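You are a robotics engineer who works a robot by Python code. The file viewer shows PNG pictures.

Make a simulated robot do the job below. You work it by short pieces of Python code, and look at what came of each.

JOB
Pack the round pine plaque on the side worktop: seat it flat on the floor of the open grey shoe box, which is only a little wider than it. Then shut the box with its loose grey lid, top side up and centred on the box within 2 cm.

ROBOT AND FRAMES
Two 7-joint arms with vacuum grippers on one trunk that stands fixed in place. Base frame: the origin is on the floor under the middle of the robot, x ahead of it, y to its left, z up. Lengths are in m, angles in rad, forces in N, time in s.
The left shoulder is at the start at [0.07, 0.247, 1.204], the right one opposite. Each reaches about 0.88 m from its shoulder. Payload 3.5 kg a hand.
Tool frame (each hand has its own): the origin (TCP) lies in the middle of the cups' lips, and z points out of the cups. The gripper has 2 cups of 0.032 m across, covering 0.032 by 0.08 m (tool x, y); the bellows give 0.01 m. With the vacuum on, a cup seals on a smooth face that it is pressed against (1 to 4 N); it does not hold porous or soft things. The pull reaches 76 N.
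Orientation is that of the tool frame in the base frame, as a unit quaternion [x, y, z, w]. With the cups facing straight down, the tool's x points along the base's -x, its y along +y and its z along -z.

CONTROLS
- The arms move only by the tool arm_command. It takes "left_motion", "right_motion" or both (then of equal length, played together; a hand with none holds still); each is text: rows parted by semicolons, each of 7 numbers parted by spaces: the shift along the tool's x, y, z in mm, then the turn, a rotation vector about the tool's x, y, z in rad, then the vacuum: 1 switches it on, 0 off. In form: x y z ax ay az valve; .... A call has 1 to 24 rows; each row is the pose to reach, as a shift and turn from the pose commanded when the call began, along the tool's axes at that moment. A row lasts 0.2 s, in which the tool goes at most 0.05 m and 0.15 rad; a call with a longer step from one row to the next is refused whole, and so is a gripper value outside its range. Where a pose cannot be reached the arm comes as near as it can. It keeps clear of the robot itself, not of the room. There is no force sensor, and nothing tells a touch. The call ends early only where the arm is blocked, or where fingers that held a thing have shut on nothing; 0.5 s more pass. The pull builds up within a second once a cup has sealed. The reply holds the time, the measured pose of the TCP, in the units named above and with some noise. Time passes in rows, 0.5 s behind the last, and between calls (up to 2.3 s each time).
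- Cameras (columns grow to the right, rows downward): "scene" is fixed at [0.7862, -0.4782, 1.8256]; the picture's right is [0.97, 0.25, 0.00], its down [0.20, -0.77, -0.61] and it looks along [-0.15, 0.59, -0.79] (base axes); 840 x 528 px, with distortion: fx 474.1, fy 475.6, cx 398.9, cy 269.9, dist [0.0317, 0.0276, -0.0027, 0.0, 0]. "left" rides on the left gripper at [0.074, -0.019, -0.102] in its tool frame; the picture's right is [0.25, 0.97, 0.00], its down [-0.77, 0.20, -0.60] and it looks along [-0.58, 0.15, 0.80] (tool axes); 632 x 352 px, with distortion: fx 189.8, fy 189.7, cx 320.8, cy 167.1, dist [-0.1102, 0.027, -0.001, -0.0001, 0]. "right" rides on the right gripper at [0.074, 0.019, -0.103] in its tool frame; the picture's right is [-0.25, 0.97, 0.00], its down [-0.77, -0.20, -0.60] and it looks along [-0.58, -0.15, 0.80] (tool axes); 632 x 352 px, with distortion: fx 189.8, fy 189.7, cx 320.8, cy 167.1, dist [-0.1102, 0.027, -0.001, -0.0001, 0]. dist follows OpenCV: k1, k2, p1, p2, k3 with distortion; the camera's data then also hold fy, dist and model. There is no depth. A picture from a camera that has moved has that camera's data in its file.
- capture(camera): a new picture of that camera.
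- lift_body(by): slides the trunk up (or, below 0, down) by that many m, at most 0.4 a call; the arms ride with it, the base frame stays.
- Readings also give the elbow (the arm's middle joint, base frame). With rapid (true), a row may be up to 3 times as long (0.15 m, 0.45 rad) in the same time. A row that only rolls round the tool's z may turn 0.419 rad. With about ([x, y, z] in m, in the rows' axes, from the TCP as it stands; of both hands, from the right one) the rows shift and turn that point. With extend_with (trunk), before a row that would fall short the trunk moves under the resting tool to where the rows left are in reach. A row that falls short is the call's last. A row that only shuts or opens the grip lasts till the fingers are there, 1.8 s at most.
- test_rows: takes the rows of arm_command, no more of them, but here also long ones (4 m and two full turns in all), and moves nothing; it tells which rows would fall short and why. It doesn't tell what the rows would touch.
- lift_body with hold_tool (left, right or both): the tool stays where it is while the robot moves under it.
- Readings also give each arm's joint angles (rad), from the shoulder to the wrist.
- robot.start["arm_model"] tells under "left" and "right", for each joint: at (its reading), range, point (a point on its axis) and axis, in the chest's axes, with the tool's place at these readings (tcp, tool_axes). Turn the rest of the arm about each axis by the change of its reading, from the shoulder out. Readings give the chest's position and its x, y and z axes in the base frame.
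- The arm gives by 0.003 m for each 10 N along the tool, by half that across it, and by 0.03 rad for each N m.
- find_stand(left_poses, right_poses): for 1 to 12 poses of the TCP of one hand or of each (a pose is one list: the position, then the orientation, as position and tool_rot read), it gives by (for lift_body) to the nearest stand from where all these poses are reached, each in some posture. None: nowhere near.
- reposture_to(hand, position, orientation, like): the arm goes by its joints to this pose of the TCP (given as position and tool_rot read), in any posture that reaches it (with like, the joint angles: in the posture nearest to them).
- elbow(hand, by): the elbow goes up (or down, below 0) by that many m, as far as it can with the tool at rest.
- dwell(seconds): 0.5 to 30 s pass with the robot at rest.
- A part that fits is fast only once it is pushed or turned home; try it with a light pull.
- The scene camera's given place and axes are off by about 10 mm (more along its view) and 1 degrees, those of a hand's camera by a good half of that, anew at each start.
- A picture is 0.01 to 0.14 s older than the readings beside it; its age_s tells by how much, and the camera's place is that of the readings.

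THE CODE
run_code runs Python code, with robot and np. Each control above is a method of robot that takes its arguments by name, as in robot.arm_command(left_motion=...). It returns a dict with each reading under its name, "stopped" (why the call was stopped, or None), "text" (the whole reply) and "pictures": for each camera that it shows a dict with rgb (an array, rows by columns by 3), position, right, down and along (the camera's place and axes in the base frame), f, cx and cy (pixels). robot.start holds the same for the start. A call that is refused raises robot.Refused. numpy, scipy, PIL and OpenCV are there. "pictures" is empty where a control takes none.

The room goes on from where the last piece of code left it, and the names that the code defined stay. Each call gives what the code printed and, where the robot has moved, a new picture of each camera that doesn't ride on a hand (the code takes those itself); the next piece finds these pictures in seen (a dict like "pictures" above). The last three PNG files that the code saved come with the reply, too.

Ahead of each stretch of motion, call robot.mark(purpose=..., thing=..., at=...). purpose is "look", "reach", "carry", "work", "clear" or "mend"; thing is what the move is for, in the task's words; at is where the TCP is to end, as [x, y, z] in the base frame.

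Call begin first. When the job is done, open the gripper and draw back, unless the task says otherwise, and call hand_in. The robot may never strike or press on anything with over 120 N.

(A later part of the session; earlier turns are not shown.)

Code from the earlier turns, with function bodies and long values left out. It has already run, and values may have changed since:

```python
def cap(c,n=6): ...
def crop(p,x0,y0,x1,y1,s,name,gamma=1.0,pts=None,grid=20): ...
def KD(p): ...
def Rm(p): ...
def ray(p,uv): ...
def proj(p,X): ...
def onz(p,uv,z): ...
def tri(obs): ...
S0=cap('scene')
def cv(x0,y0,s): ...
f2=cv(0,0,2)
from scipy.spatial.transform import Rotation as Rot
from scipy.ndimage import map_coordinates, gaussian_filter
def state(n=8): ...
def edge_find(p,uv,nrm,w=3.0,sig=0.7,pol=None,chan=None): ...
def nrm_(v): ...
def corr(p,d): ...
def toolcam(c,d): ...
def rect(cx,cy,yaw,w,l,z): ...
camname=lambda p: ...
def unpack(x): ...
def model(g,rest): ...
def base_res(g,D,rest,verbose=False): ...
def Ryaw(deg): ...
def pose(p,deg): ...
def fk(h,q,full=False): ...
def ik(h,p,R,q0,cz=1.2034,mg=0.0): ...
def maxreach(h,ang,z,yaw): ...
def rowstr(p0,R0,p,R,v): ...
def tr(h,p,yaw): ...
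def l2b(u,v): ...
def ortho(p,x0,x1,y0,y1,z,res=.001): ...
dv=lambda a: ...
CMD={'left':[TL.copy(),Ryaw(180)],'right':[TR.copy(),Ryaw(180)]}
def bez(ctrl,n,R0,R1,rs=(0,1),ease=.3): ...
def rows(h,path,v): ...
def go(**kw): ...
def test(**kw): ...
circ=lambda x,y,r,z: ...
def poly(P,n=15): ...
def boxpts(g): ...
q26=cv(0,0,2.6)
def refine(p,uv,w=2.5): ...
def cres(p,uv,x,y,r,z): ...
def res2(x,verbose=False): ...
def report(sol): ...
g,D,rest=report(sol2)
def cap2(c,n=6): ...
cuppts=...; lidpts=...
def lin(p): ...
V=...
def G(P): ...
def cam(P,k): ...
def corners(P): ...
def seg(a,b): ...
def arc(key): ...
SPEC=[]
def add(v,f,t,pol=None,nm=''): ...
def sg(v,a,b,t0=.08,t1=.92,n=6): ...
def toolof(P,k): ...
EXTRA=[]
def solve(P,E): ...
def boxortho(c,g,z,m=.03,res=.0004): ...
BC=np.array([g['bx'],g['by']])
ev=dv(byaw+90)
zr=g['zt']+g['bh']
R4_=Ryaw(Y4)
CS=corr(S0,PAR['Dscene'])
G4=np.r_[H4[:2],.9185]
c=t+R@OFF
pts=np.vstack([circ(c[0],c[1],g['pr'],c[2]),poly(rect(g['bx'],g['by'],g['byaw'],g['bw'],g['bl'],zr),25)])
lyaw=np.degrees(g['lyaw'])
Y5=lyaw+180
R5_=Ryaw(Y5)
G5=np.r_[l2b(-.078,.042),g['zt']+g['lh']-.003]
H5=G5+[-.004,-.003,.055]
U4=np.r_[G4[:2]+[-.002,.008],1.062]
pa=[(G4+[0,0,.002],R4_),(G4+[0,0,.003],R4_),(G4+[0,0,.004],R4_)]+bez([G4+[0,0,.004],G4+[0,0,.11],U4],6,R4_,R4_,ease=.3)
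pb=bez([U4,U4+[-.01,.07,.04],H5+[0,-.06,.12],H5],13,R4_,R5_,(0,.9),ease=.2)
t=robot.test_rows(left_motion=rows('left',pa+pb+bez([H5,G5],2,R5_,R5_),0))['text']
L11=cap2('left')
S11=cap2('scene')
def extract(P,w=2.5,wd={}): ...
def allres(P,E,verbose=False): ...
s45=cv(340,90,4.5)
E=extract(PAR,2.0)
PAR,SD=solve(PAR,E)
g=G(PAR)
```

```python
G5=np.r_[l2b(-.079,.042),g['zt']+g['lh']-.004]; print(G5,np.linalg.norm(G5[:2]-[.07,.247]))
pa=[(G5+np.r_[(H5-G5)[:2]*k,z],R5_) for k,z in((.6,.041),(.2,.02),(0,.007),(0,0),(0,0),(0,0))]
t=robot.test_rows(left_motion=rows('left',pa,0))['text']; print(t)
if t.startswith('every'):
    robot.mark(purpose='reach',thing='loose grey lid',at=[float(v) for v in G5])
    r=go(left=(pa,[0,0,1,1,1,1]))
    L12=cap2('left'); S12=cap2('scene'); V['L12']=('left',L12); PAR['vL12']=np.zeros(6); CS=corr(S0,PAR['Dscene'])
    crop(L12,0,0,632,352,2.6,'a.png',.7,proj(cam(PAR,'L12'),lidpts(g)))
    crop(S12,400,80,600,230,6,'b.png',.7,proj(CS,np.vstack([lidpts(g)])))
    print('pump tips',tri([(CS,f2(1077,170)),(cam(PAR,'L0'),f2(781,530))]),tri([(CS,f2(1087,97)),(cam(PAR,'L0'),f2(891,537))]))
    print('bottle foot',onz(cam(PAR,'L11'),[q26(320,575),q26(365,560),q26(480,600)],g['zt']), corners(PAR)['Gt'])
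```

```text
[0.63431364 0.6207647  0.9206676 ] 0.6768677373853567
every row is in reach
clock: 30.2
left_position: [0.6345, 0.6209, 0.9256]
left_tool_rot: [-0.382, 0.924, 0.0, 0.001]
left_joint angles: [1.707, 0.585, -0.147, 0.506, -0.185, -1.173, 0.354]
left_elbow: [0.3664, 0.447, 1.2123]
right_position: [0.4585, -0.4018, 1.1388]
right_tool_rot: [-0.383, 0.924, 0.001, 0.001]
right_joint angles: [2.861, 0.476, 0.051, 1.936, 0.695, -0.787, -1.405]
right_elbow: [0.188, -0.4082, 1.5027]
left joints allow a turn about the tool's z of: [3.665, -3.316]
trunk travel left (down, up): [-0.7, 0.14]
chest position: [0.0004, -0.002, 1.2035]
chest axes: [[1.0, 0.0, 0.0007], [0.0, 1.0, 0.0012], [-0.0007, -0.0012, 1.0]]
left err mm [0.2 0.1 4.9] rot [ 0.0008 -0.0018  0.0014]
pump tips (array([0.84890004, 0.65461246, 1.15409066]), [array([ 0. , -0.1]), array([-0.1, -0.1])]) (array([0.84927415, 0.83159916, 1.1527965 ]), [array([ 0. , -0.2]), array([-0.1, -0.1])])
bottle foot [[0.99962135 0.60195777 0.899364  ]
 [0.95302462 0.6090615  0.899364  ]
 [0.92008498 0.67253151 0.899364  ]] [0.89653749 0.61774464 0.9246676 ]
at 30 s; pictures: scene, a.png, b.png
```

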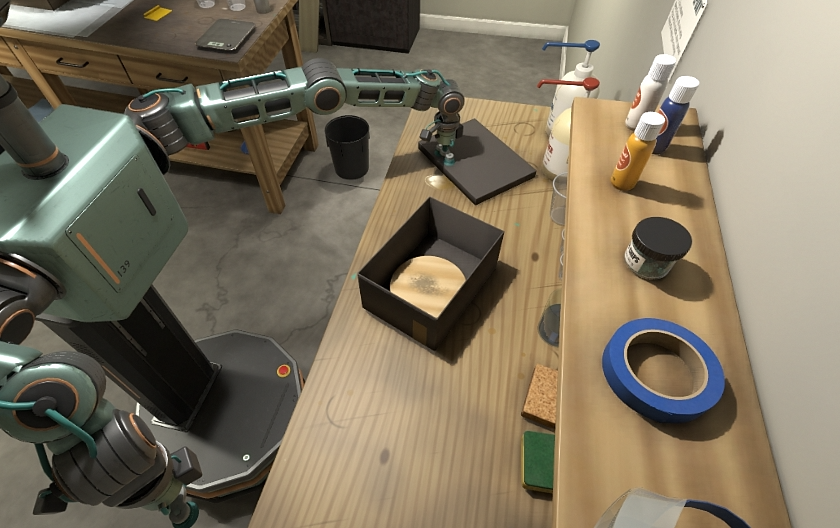

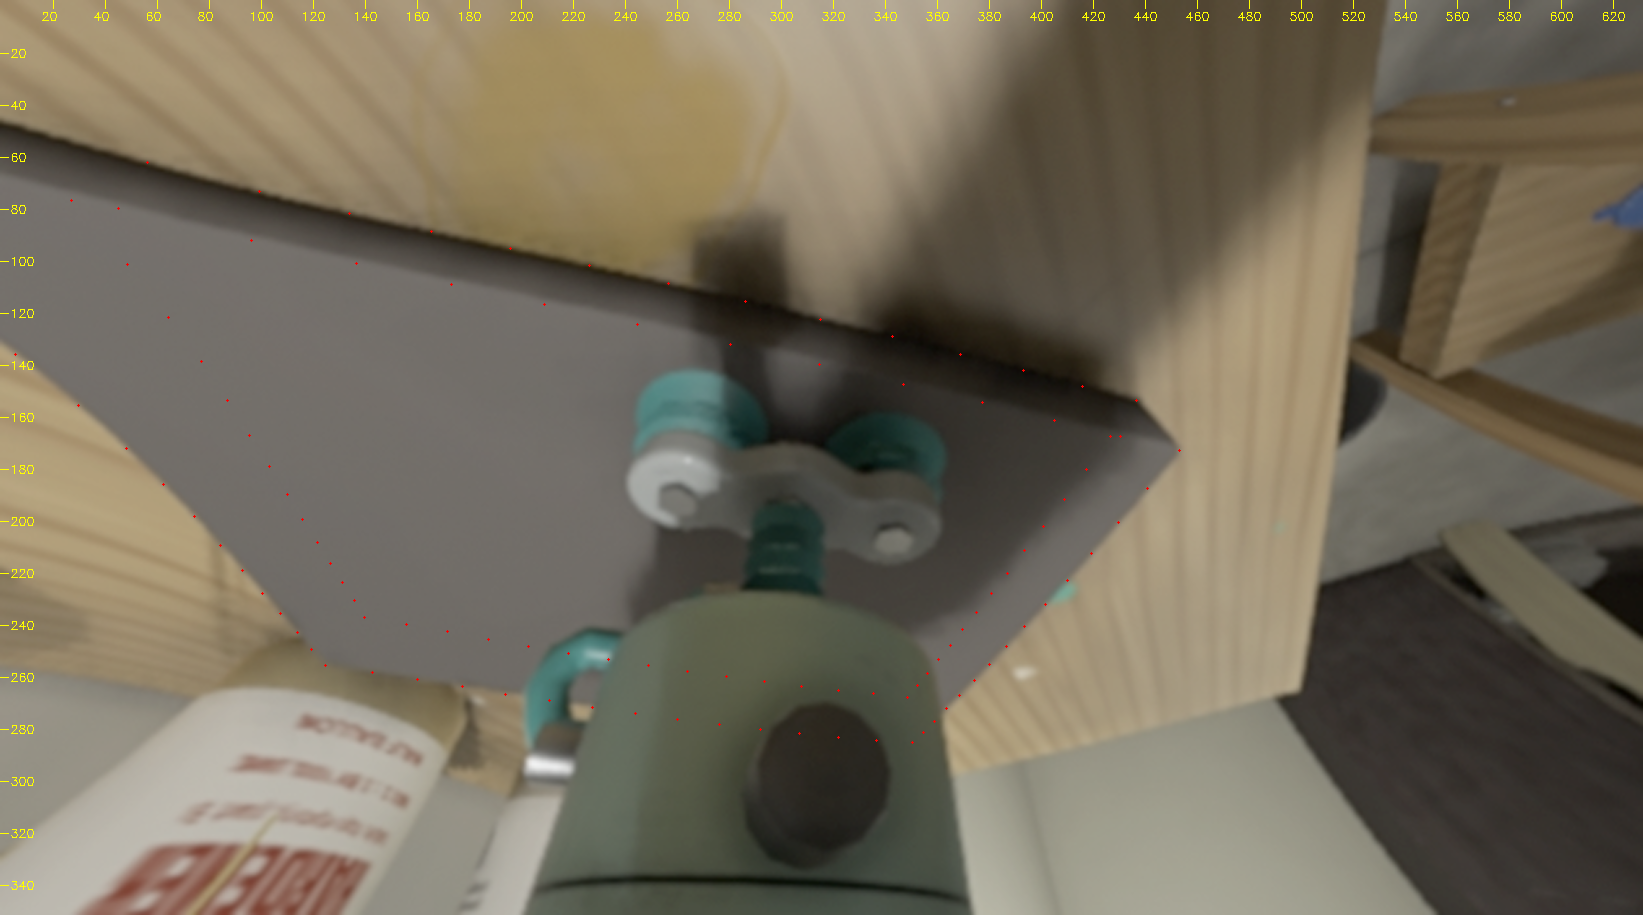

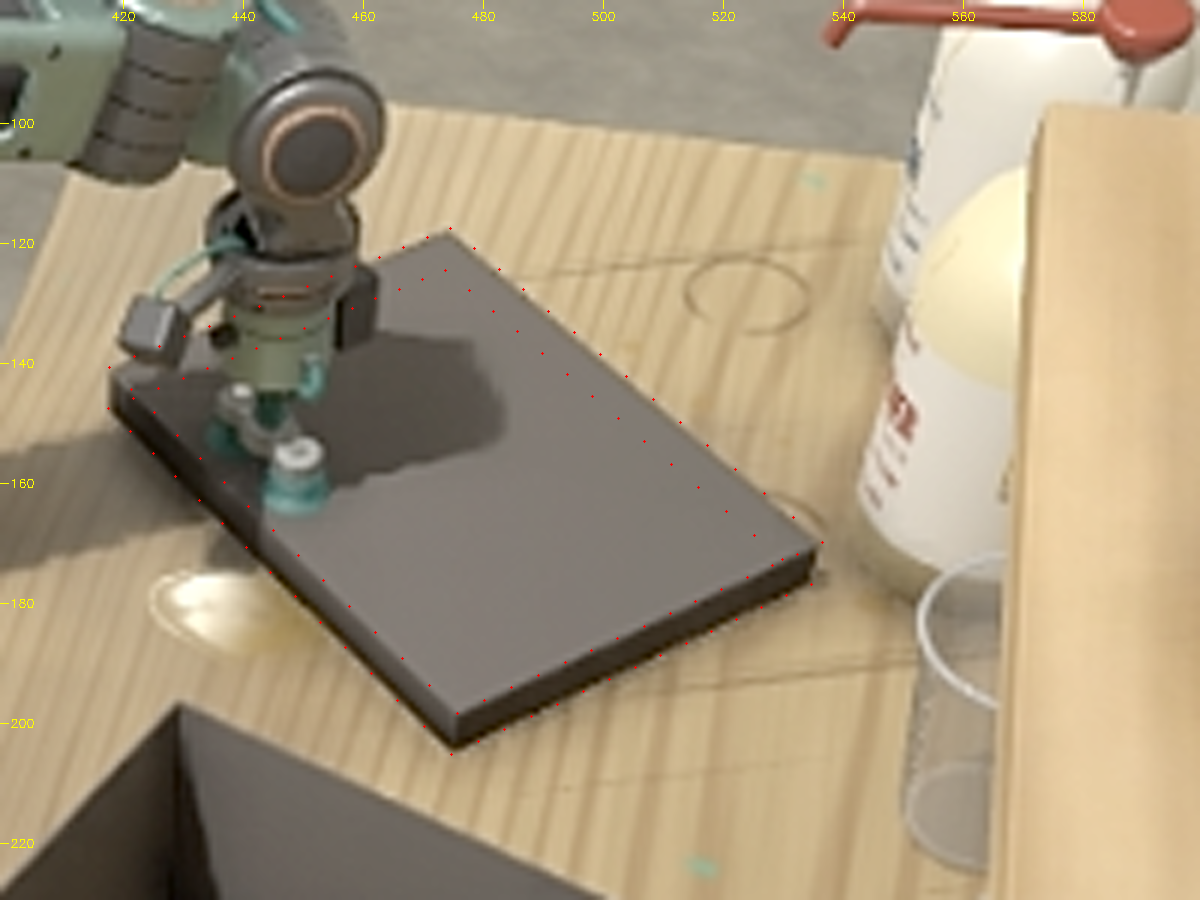

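```python
for a,b,t0,t1,n in[('Ht','Gt',.25,.85,10),('Gt','Ft',.25,.31,3),('Et','Ft',.03,.33,6),('Et','Ft',.5,.8,5),('Hb','Eb',.03,.5,8),('Ht','Et',.2,.5,6),('Ht','Et',.7,.9,4),('Et','Eb',.2,.8,3)]: sg('L12',a,b,t0,t1,n)
EXTRA.append(lambda P,C:(proj(C['L12'],corners(P)['w2'])[0]-q26(1024,673))/.5)
E=extract(PAR,2.0); PAR,SD=solve(PAR,E); allres(PAR,E,['L12']); g=G(PAR); print({k:round(v,4) for k,v in g.items()},PAR['Dleft'].round(4),PAR['vL12'].round(4))
CS=corr(S0,PAR['Dscene'])
Rz=lambda a:Rot.from_rotvec([0,0,a]).as_matrix()
t,R=toolof(PAR,'L12'); LOFF=R.T@(np.array([g['lx'],g['ly'],g['zt']+g['lh']])-t); LR=R.T@Rz(g['lyaw']); print(LOFF,LR.round(4))
byaw=np.degrees(g['byaw']); BC=np.array([g['bx'],g['by']]); eu=dv(byaw); ev=dv(byaw+90); zr=g['zt']+g['bh']
R6_=Rz(g['byaw'])@LR.T; H6=np.r_[BC,zr+g['lh']+.014]-R6_@LOFF; print(H6)
U5=G5+[-.03,-.025,.11]; RU=Ryaw(Y5-4)
pa=bez([G5,G5+[-.002,-.002,.05],U5],6,R5_,RU,(.3,1))
pb=bez([U5,U5+[-.015,-.02,.075],U5+[-.02,-.1,.075],H6+[-.005,.05,.03],H6],15,RU,R6_,(.06,.92),ease=.22)
LC=np.vstack([rect(0,0,0,g['lw'],g['ll'],z) for z in(0,-g['lh'])])
def lidw(p,R): return p+(LOFF+LC@LR.T)@R.T
for p,R in pa+pb:
    W=lidw(p,R); print(p.round(3),'xmax',W[:,0].max().round(3),'gap',(((W[:,:2]-BC)@ev).min()-g['bl']/2).round(3),'over',(W[:,2].min()-zr).round(3))
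tt=robot.test_rows(left_motion=rows('left',pa+pb,1))['text']; print(tt)
if tt.startswith('every'):
    robot.mark(purpose='carry',thing='loose grey lid',at=[float(H6[0]),float(H6[1]),float(zr+.004)])
    r=go(left=(pa,1))
    L13=cap2('left'); S13=cap2('scene'); V['L13']=('left',L13); PAR['vL13']=np.zeros(6)
    W=lidw(*toolof(PAR,'L13')); lp=np.vstack([poly(W[:4]),poly(W[4:])])
    crop(L13,0,0,632,352,2.6,'a.png',.7,proj(cam(PAR,'L13'),lp))
    crop(S13,380,50,580,210,6,'b.png',.7,proj(CS,lp))
```

```text
L12 HtGt [ 0.1 -0.   0.1  0.1  0.1 -0.2  0.1 -0.1  0.2 -0.3]
L12 GtFt [-0.  -0.  -0.4]
L12 EtFt [ 0.  -0.1 -0.   0.1 -0.   0. ]
L12 EtFt [-0.1 -0.1 -0.   0.  -0.1]
L12 HbEb [ 0.2  0.1  0.1  0.  -0.   0.1 -0.1 -0.2]
L12 HtEt [-0.  -0.1 -0.1 -0.2 -0.  -0.2]
L12 HtEt [0.  0.1 0. ]
L12 EtEb [-0.1  0.  -0. ]
{'zt': 0.8996, 'bx': 0.6848, 'by': 0.178, 'byaw': -0.377, 'bw': 0.1991, 'bl': 0.2786, 'bh': 0.1291, 'lx': 0.7197, 'ly': 0.6461, 'lyaw': 0.7824, 'lw': 0.2097, 'll': 0.2897, 'lh': 0.0251, 'px': 0.77, 'py': -0.168, 'pr': 0.089, 'ph': 0.0175} [ 0.0086 -0.004   0.002  -0.0051  0.0105  0.0007] [ 0.      0.0001  0.0005 -0.0002 -0.0023 -0.0005]
[-0.08038012 -0.04124585  0.00132271] [[-1.0e+00  6.0e-04 -1.1e-03]
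 [ 6.0e-04  1.0e+00 -7.0e-04]
 [ 1.1e-03 -7.0e-04 -1.0e+00]]
[0.62530521 0.24595057 1.06904973]
[0.634 0.62  0.929] xmax 0.896 gap 0.156 over -0.126
[0.631 0.618 0.952] xmax 0.893 gap 0.153 over -0.103
[0.624 0.612 0.978] xmax 0.887 gap 0.142 over -0.077
[0.616 0.605 1.003] xmax 0.878 gap 0.129 over -0.052
[0.608 0.598 1.023] xmax 0.87 gap 0.117 over -0.032
[0.604 0.596 1.031] xmax 0.866 gap 0.112 over -0.025
[0.603 0.594 1.037] xmax 0.865 gap 0.11 over -0.019
[0.6   0.588 1.051] xmax 0.862 gap 0.103 over -0.005
[0.596 0.572 1.069] xmax 0.856 gap 0.074 over 0.014
[0.594 0.544 1.084] xmax 0.848 gap 0.033 over 0.029
[0.595 0.512 1.092] xmax 0.84 gap -0.009 over 0.037
[0.596 0.48  1.096] xmax 0.83 gap -0.05 over 0.041
[0.599 0.448 1.097] xmax 0.819 gap -0.089 over 0.042
[0.603 0.416 1.097] xmax 0.805 gap -0.125 over 0.042
[0.606 0.384 1.095] xmax 0.792 gap -0.159 over 0.04
[0.611 0.352 1.093] xmax 0.806 gap -0.191 over 0.038
[0.615 0.32  1.089] xmax 0.818 gap -0.22 over 0.034
[0.62  0.289 1.083] xmax 0.828 gap -0.247 over 0.028
[0.623 0.265 1.077] xmax 0.833 gap -0.267 over 0.022
[0.625 0.251 1.072] xmax 0.835 gap -0.279 over 0.017
[0.625 0.246 1.069] xmax 0.836 gap -0.284 over 0.014
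every row is in reach
clock: 32.1
left_position: [0.6049, 0.5965, 1.0321]
left_tool_rot: [-0.349, 0.937, -0.001, 0.0]
left_joint angles: [2.14, 0.482, -0.4, 0.976, -0.218, -1.086, 0.297]
left_elbow: [0.3472, 0.427, 1.3487]
right_position: [0.4593, -0.4014, 1.1395]
right_tool_rot: [-0.383, 0.924, 0.001, 0.001]
right_joint angles: [2.861, 0.476, 0.051, 1.936, 0.695, -0.787, -1.405]
right_elbow: [0.188, -0.4082, 1.5027]
left joints allow a turn about the tool's z of: [4.363, -4.014]
trunk travel left (down, up): [-0.7, 0.14]
chest position: [0.0001, 0.0005, 1.2033]
chest axes: [[1.0, 0.0001, -0.0001], [-0.0001, 1.0, 0.0004], [0.0001, -0.0004, 1.0]]
left err mm [0.6 0.7 1.4] rot [-0.0019 -0.0007  0.0002]
at 32 s; pictures: scene, a.png, b.png
```

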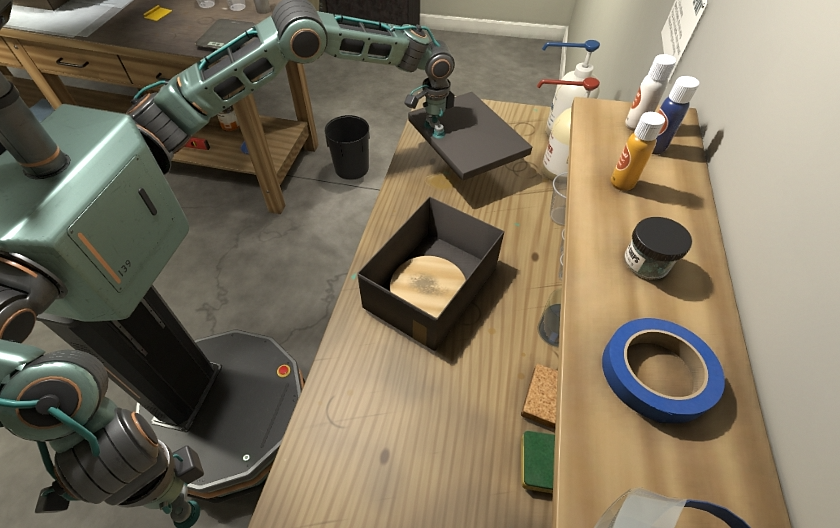

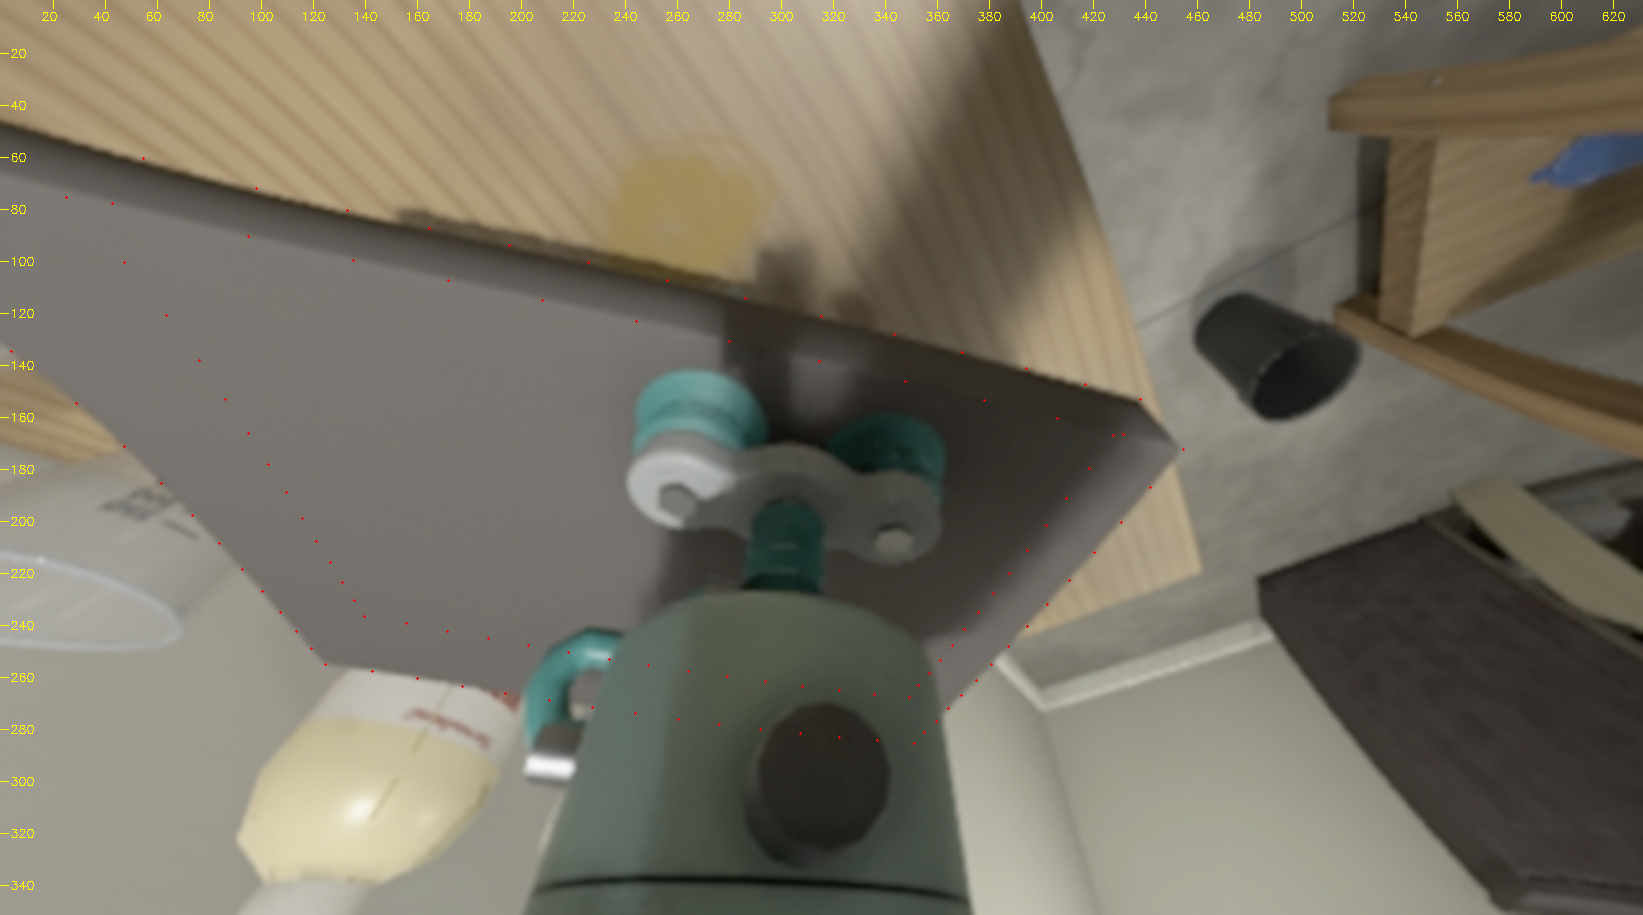

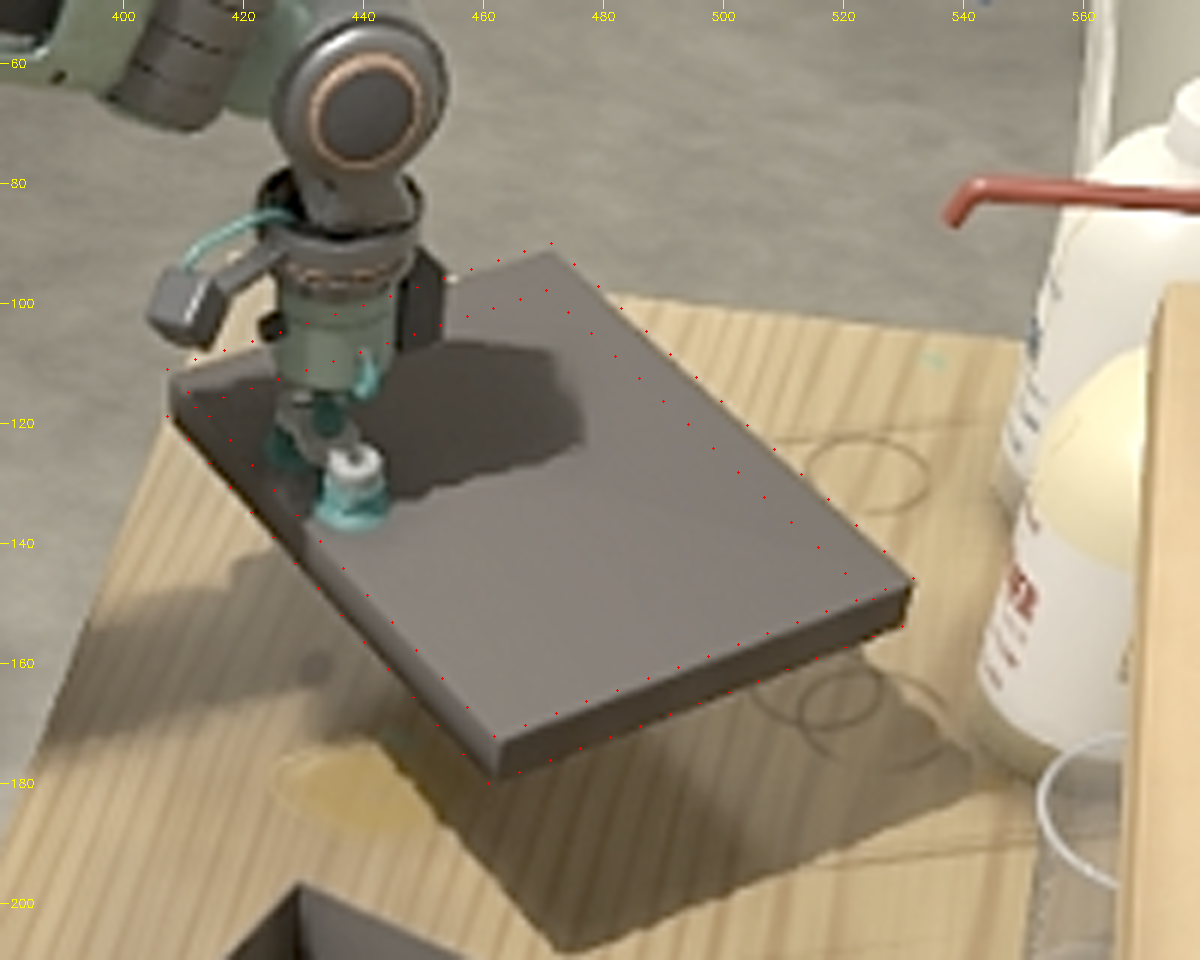

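```python
robot.mark(purpose='carry',thing='loose grey lid',at=[float(H6[0]),float(H6[1]),float(zr+.004)])
r=go(left=(pb,1))
L14=cap2('left'); S14=cap2('scene'); R14=cap2('right'); V['L14']=('left',L14); PAR['vL14']=np.zeros(6)
t,R=toolof(PAR,'L14'); W=lidw(t,R); lp=np.vstack([poly(W[:4]),poly(W[4:]),boxpts(g)])
print('lid corners in box frame mm',(np.c_[(W[4:,:2]-BC)@eu,(W[4:,:2]-BC)@ev,W[4:,2]-zr]*1e3).round(1))
crop(L14,0,0,632,352,2.6,'a.png',.7,proj(cam(PAR,'L14'),lp))
crop(S14,340,170,530,360,6,'b.png',.7,proj(CS,lp))
crop(R14,370,190,520,320,7,'c.png',.7,proj(corr(R14,PAR['Dright']+PAR['vR4']),lp))
```

```text
clock: 35.5
left_position: [0.6259, 0.2453, 1.0701]
left_tool_rot: [0.187, 0.982, 0.001, 0.0]
left_joint angles: [2.339, -0.133, -0.26, 1.428, -0.45, -0.892, -0.106]
left_elbow: [0.3451, 0.208, 1.4289]
right_position: [0.4593, -0.4014, 1.1395]
right_tool_rot: [-0.383, 0.924, 0.001, 0.001]
right_joint angles: [2.861, 0.476, 0.051, 1.936, 0.695, -0.787, -1.405]
right_elbow: [0.188, -0.4082, 1.5027]
left joints allow a turn about the tool's z of: [3.316, -4.189]
trunk travel left (down, up): [-0.7, 0.14]
chest position: [0.0001, 0.0005, 1.2033]
chest axes: [[1.0, 0.0, -0.0001], [0.0, 1.0, 0.0004], [0.0001, -0.0004, 1.0]]
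left err mm [ 0.6 -0.7  1.1] rot [0.003  0.0004 0.0012]
lid corners in box frame mm [[-103.4 -147.3   14.8]
 [ 106.4 -147.2   14.4]
 [ 106.2  142.6   15.1]
 [-103.6  142.4   15.4]]
at 35 s; pictures: scene, a.png, b.png, c.png
```

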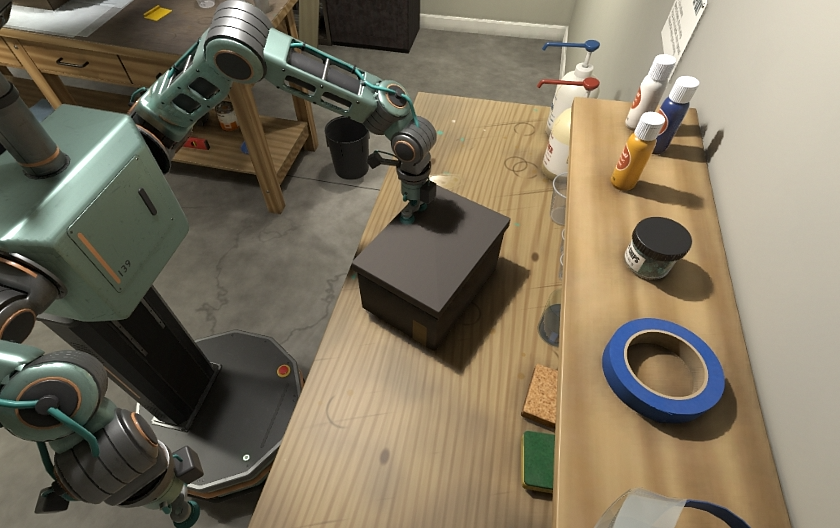

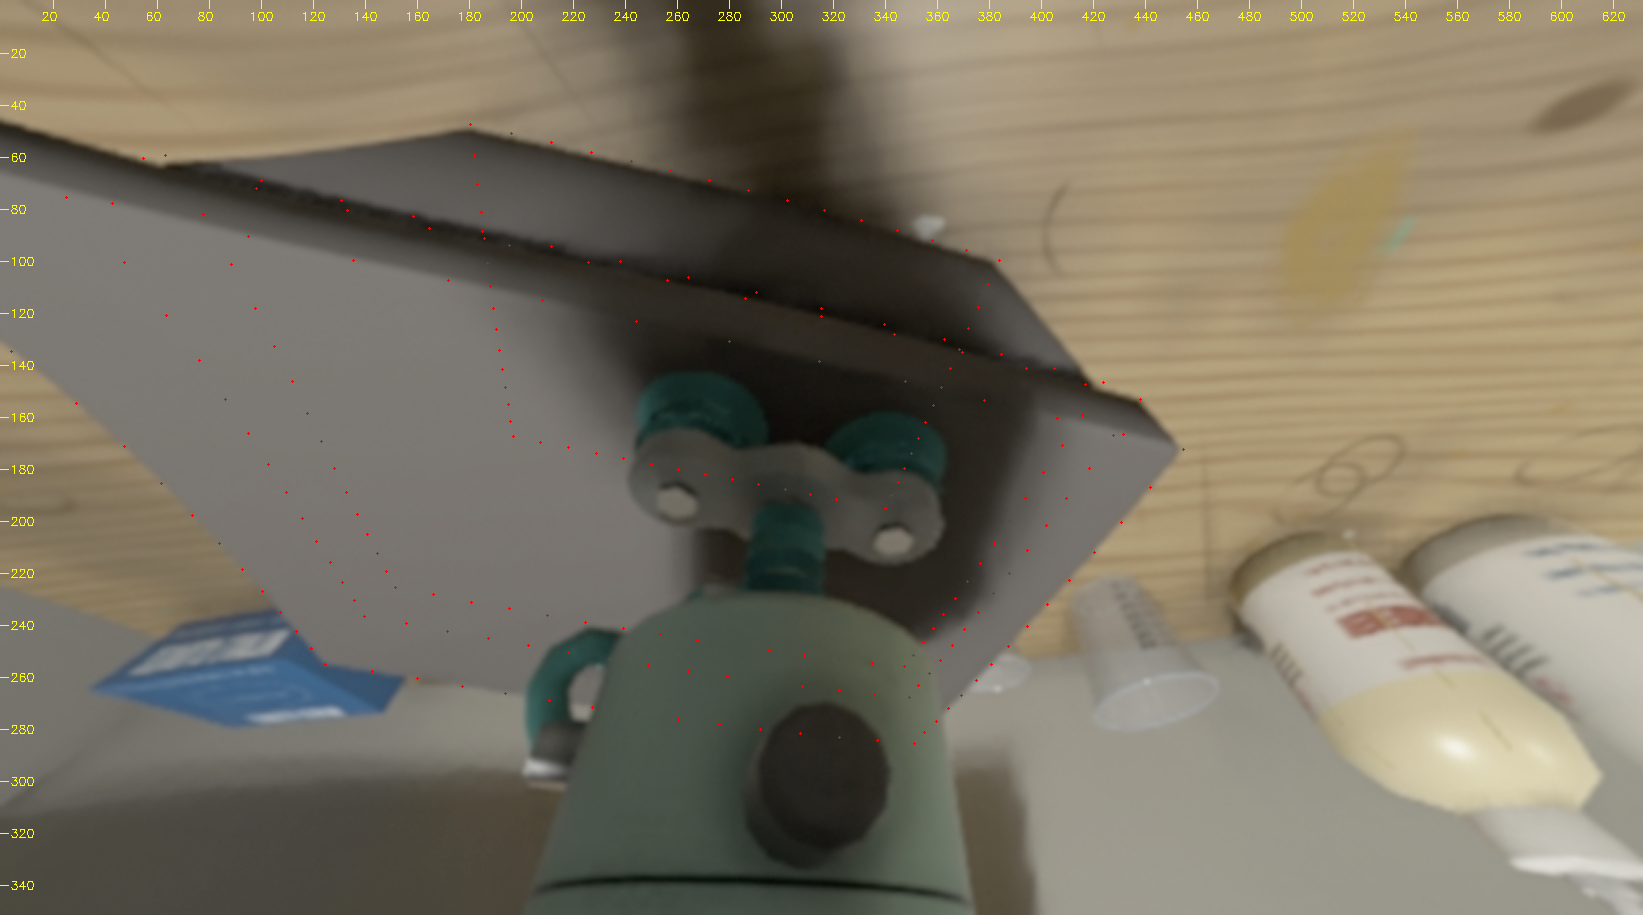

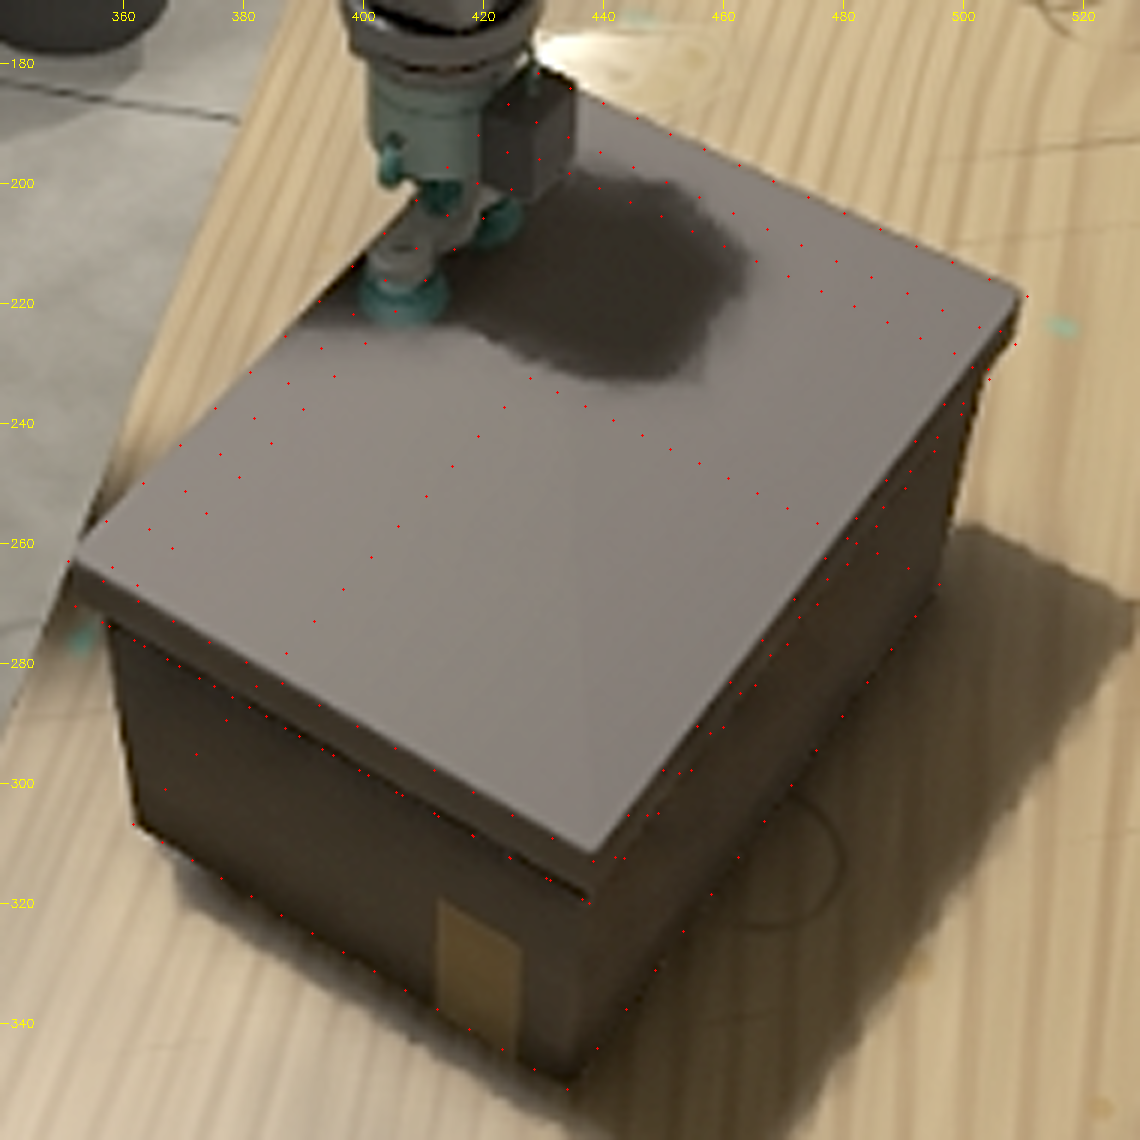

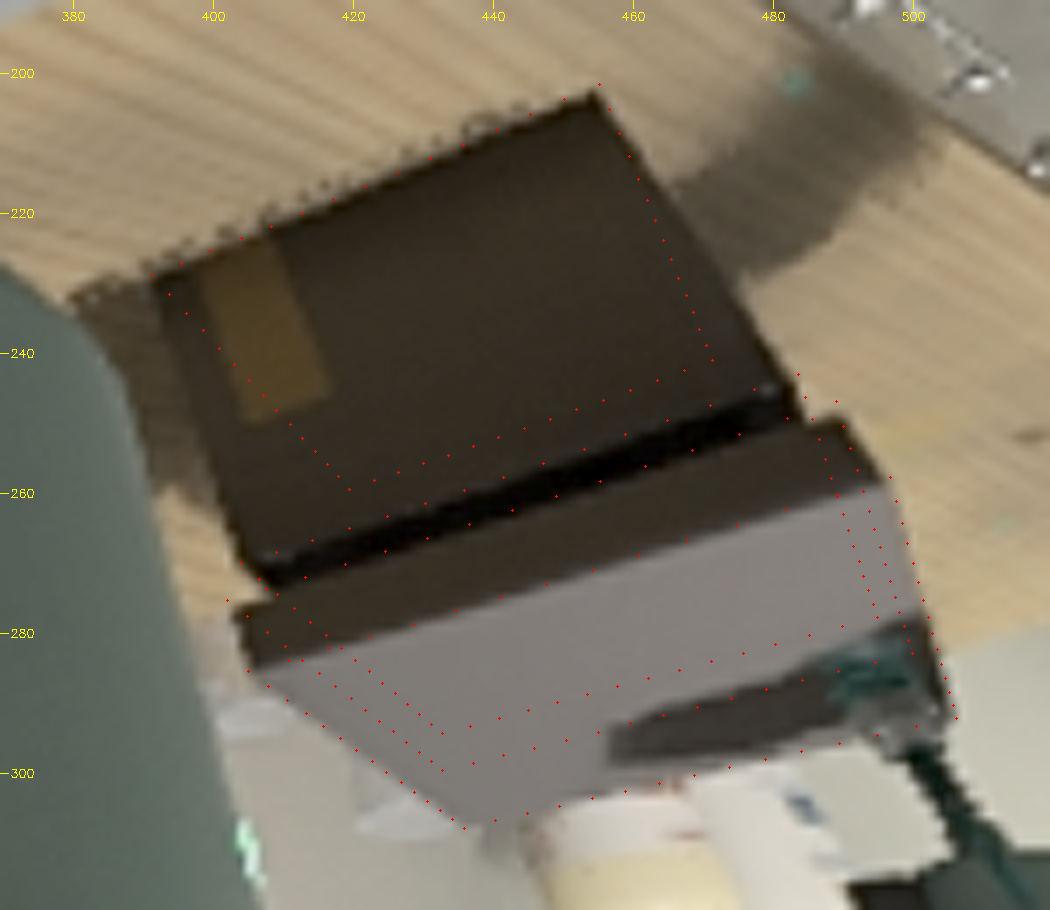

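```python
V['S14']=('scene',S14); V['R14']=('right',R14); PAR['vR14']=PAR['vR4'].copy()
PAR['q']=np.array([.0014,-.002,.015,0,0,0.])
corners0=corners
def corners(P):
    M=corners0(P); g=G(P)
    for key,suf in(('q',''),('q2','2')):
        if key not in P: continue
        q=P[key]; Lc=np.vstack([rect(0,0,0,g['lw'],g['ll'],z) for z in(g['lh'],0)])
        W=(Lc@Rot.from_rotvec(q[3:]).as_matrix().T+q[:3])@Rz(g['byaw']).T+[g['bx'],g['by'],g['zt']+g['bh']]
        for i,k in enumerate('abcd'): M[k+'t'+suf]=W[i]; M[k+'b'+suf]=W[i+4]
    return M
for a,b,t0,t1,n in[('at','bt',.25,.8,10),('bt','ct',.04,.3,4),('dt','ct',.03,.8,10),('ab','db',.005,.06,3),('at','dt',.2,.45,6),('dt','db',.2,.8,3),('db','ab',.01,.05,2),('Ab','Db',.04,.45,6),('Ab','Db',.9,.97,2),('Ab','At',.1,.8,7),('Db','Dt',.1,.9,7)]: sg('L14',a,b,t0,t1,n)
for a,b,t0,t1,n in[('at','bt',.05,.95,8),('bt','ct',.05,.95,8),('ct','dt',.05,.85,8),('at','dt',.15,.38,5),('Ct','Cb',.1,.7,4)]: sg('S14',a,b,t0,t1,n)
for a,b,t0,t1,n in[('at','bt',.05,.95,6),('at','dt',.05,.4,4),('at','ab',.3,.7,2),('bt','bb',.3,.7,2),('bt','ct',.1,.9,5),('Ab','At',.1,.9,6),('Bb','Bt',.7,.93,3),('ab','bb',.2,.8,5)]: sg('R14',a,b,t0,t1,n)
E=extract(PAR,2.0,{'L14':2.5}); PAR,SD=solve(PAR,E); allres(PAR,E,['L14','S14','R14']); g=G(PAR)
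print({k:round(v,4) for k,v in g.items()},PAR['vL14'].round(4)); print('q',PAR['q'].round(4),SD['q'].round(4))
```

```text
L14 atbt [ 0.1  0.4 -0.1 -0.2  0.1  0.  -0.1  0.1 -0.5 -0.1]
L14 btct [-0.2  2.4  0.1 -0.2]
L14 dtct [-0.3 -0.  -0.  -0.1  0.1  0.1 -0.1  0.  -0.  -0.2]
L14 abdb [0.2 0.5]
L14 atdt [-0.2 -0.2 -0.2 -0.1 -0.1 -0.2]
L14 dtdb [-0.4 -0.5 -0.4]
L14 dbab [0.3 0.2]
L14 AbDb [ 0.  -0.1 -0.  -0.2 -0.1  0. ]
L14 AbDb [-0.2 -0.2]
L14 AbAt [ 0.1 -0.2 -0.1 -0.  -0.1 -0.1  0. ]
L14 DbDt [ 0.1  0.1  0.1  0.1  0.1  0.  -0.2]
S14 atbt [-0.1  0.1 -0.  -0.  -0.1 -0.1 -0.1 -0.1]
S14 btct [ 0.1 -0.  -0.1 -0.  -0.1 -0.1 -0.1  2.2]
S14 ctdt [ 0.1 -0.1 -0.  -0.  -0.  -0.  -0.   0. ]
S14 atdt [-0.1 -0.3  0.1 -0.1  0.2]
S14 CtCb [0.  0.1 0.1 0.2]
R14 atbt [-0.1  0.1  0.2  0.   0.2  0.3]
R14 atdt [-0.1 -0.3 -0.1 -0.2]
R14 atab [-0.3 -0.2]
R14 btbb [-0.   0.1]
R14 btct [ 0.3  0.1 -0.1  0.  -0.2]
R14 AbAt [ 0.2 -0.   0.2 -0.1 -0.3  0.3]
R14 BbBt [-0.1  0.2 -0.1]
R14 abbb [-0.1  0.  -0.2  0.1  0. ]
{'zt': 0.9001, 'bx': 0.6847, 'by': 0.1774, 'byaw': -0.3754, 'bw': 0.1989, 'bl': 0.278, 'bh': 0.1292, 'lx': 0.7193, 'ly': 0.6457, 'lyaw': 0.7831, 'lw': 0.21, 'll': 0.2896, 'lh': 0.0245, 'px': 0.77, 'py': -0.1683, 'pr': 0.089, 'ph': 0.0174} [ 0.0008  0.0002 -0.0011 -0.0001 -0.0003  0.0004]
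q [ 0.0001 -0.001   0.0164  0.0008  0.0003 -0.0007] [0.0002 0.0004 0.0006 0.0023 0.0019 0.0016]
at 35 s; pictures: none, as the robot has not moved
```

```python
q=PAR['q']; C6=H6-np.r_[q[0]*eu+q[1]*ev,0]; R7_=Rz(-q[5])@R6_
pa=[(C6-[0,0,d],R7_) for d in(.006,.012,.018,.024)]
robot.mark(purpose='carry',thing='loose grey lid',at=[float(C6[0]),float(C6[1]),1.031])
r=go(left=(pa,1))
L15=cap2('left'); S15=cap2('scene'); R15=cap2('right'); V['L15']=('left',L15); PAR['vL15']=PAR['vL14'].copy()
print(toolof(PAR,'L15')[0]-toolof(PAR,'L14')[0])
M=corners(PAR); W=np.array([M[k+s] for s in 'tb' for k in 'abcd'])+(CMD['left'][0]-H6); lp=np.vstack([poly(W[:4]),poly(W[4:]),boxpts(g)[:60]])
crop(L15,0,0,632,352,2.6,'a.png',.7,proj(cam(PAR,'L15'),lp))
crop(S15,340,170,530,360,6,'b.png',.6,proj(cam(PAR,'S14'),lp))
crop(R15,370,190,520,320,7,'c.png',.6,proj(corr(R15,PAR['Dright']+PAR['vR14']),lp))
```

```text
clock: 36.6
left_position: [0.6263, 0.2469, 1.045]
left_tool_rot: [0.186, 0.983, 0.0, 0.0]
left_joint angles: [2.3, -0.138, -0.264, 1.436, -0.438, -0.845, -0.117]
left_elbow: [0.3556, 0.2062, 1.4177]
right_position: [0.4593, -0.4012, 1.1395]
right_tool_rot: [-0.383, 0.924, 0.001, 0.001]
right_joint angles: [2.861, 0.476, 0.051, 1.936, 0.695, -0.787, -1.405]
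right_elbow: [0.188, -0.4082, 1.5027]
left joints allow a turn about the tool's z of: [3.142, -4.189]
trunk travel left (down, up): [-0.7, 0.14]
chest position: [0.0002, 0.0007, 1.2033]
chest axes: [[1.0, 0.0, -0.0001], [0.0, 1.0, 0.0002], [0.0001, -0.0002, 1.0]]
left err mm [ 0.7 -0.1 -0. ] rot [0.001  0.0008 0.0028]
[ 0.000471    0.00298545 -0.0240873 ]
at 37 s; pictures: scene, a.png, b.png, c.png
```

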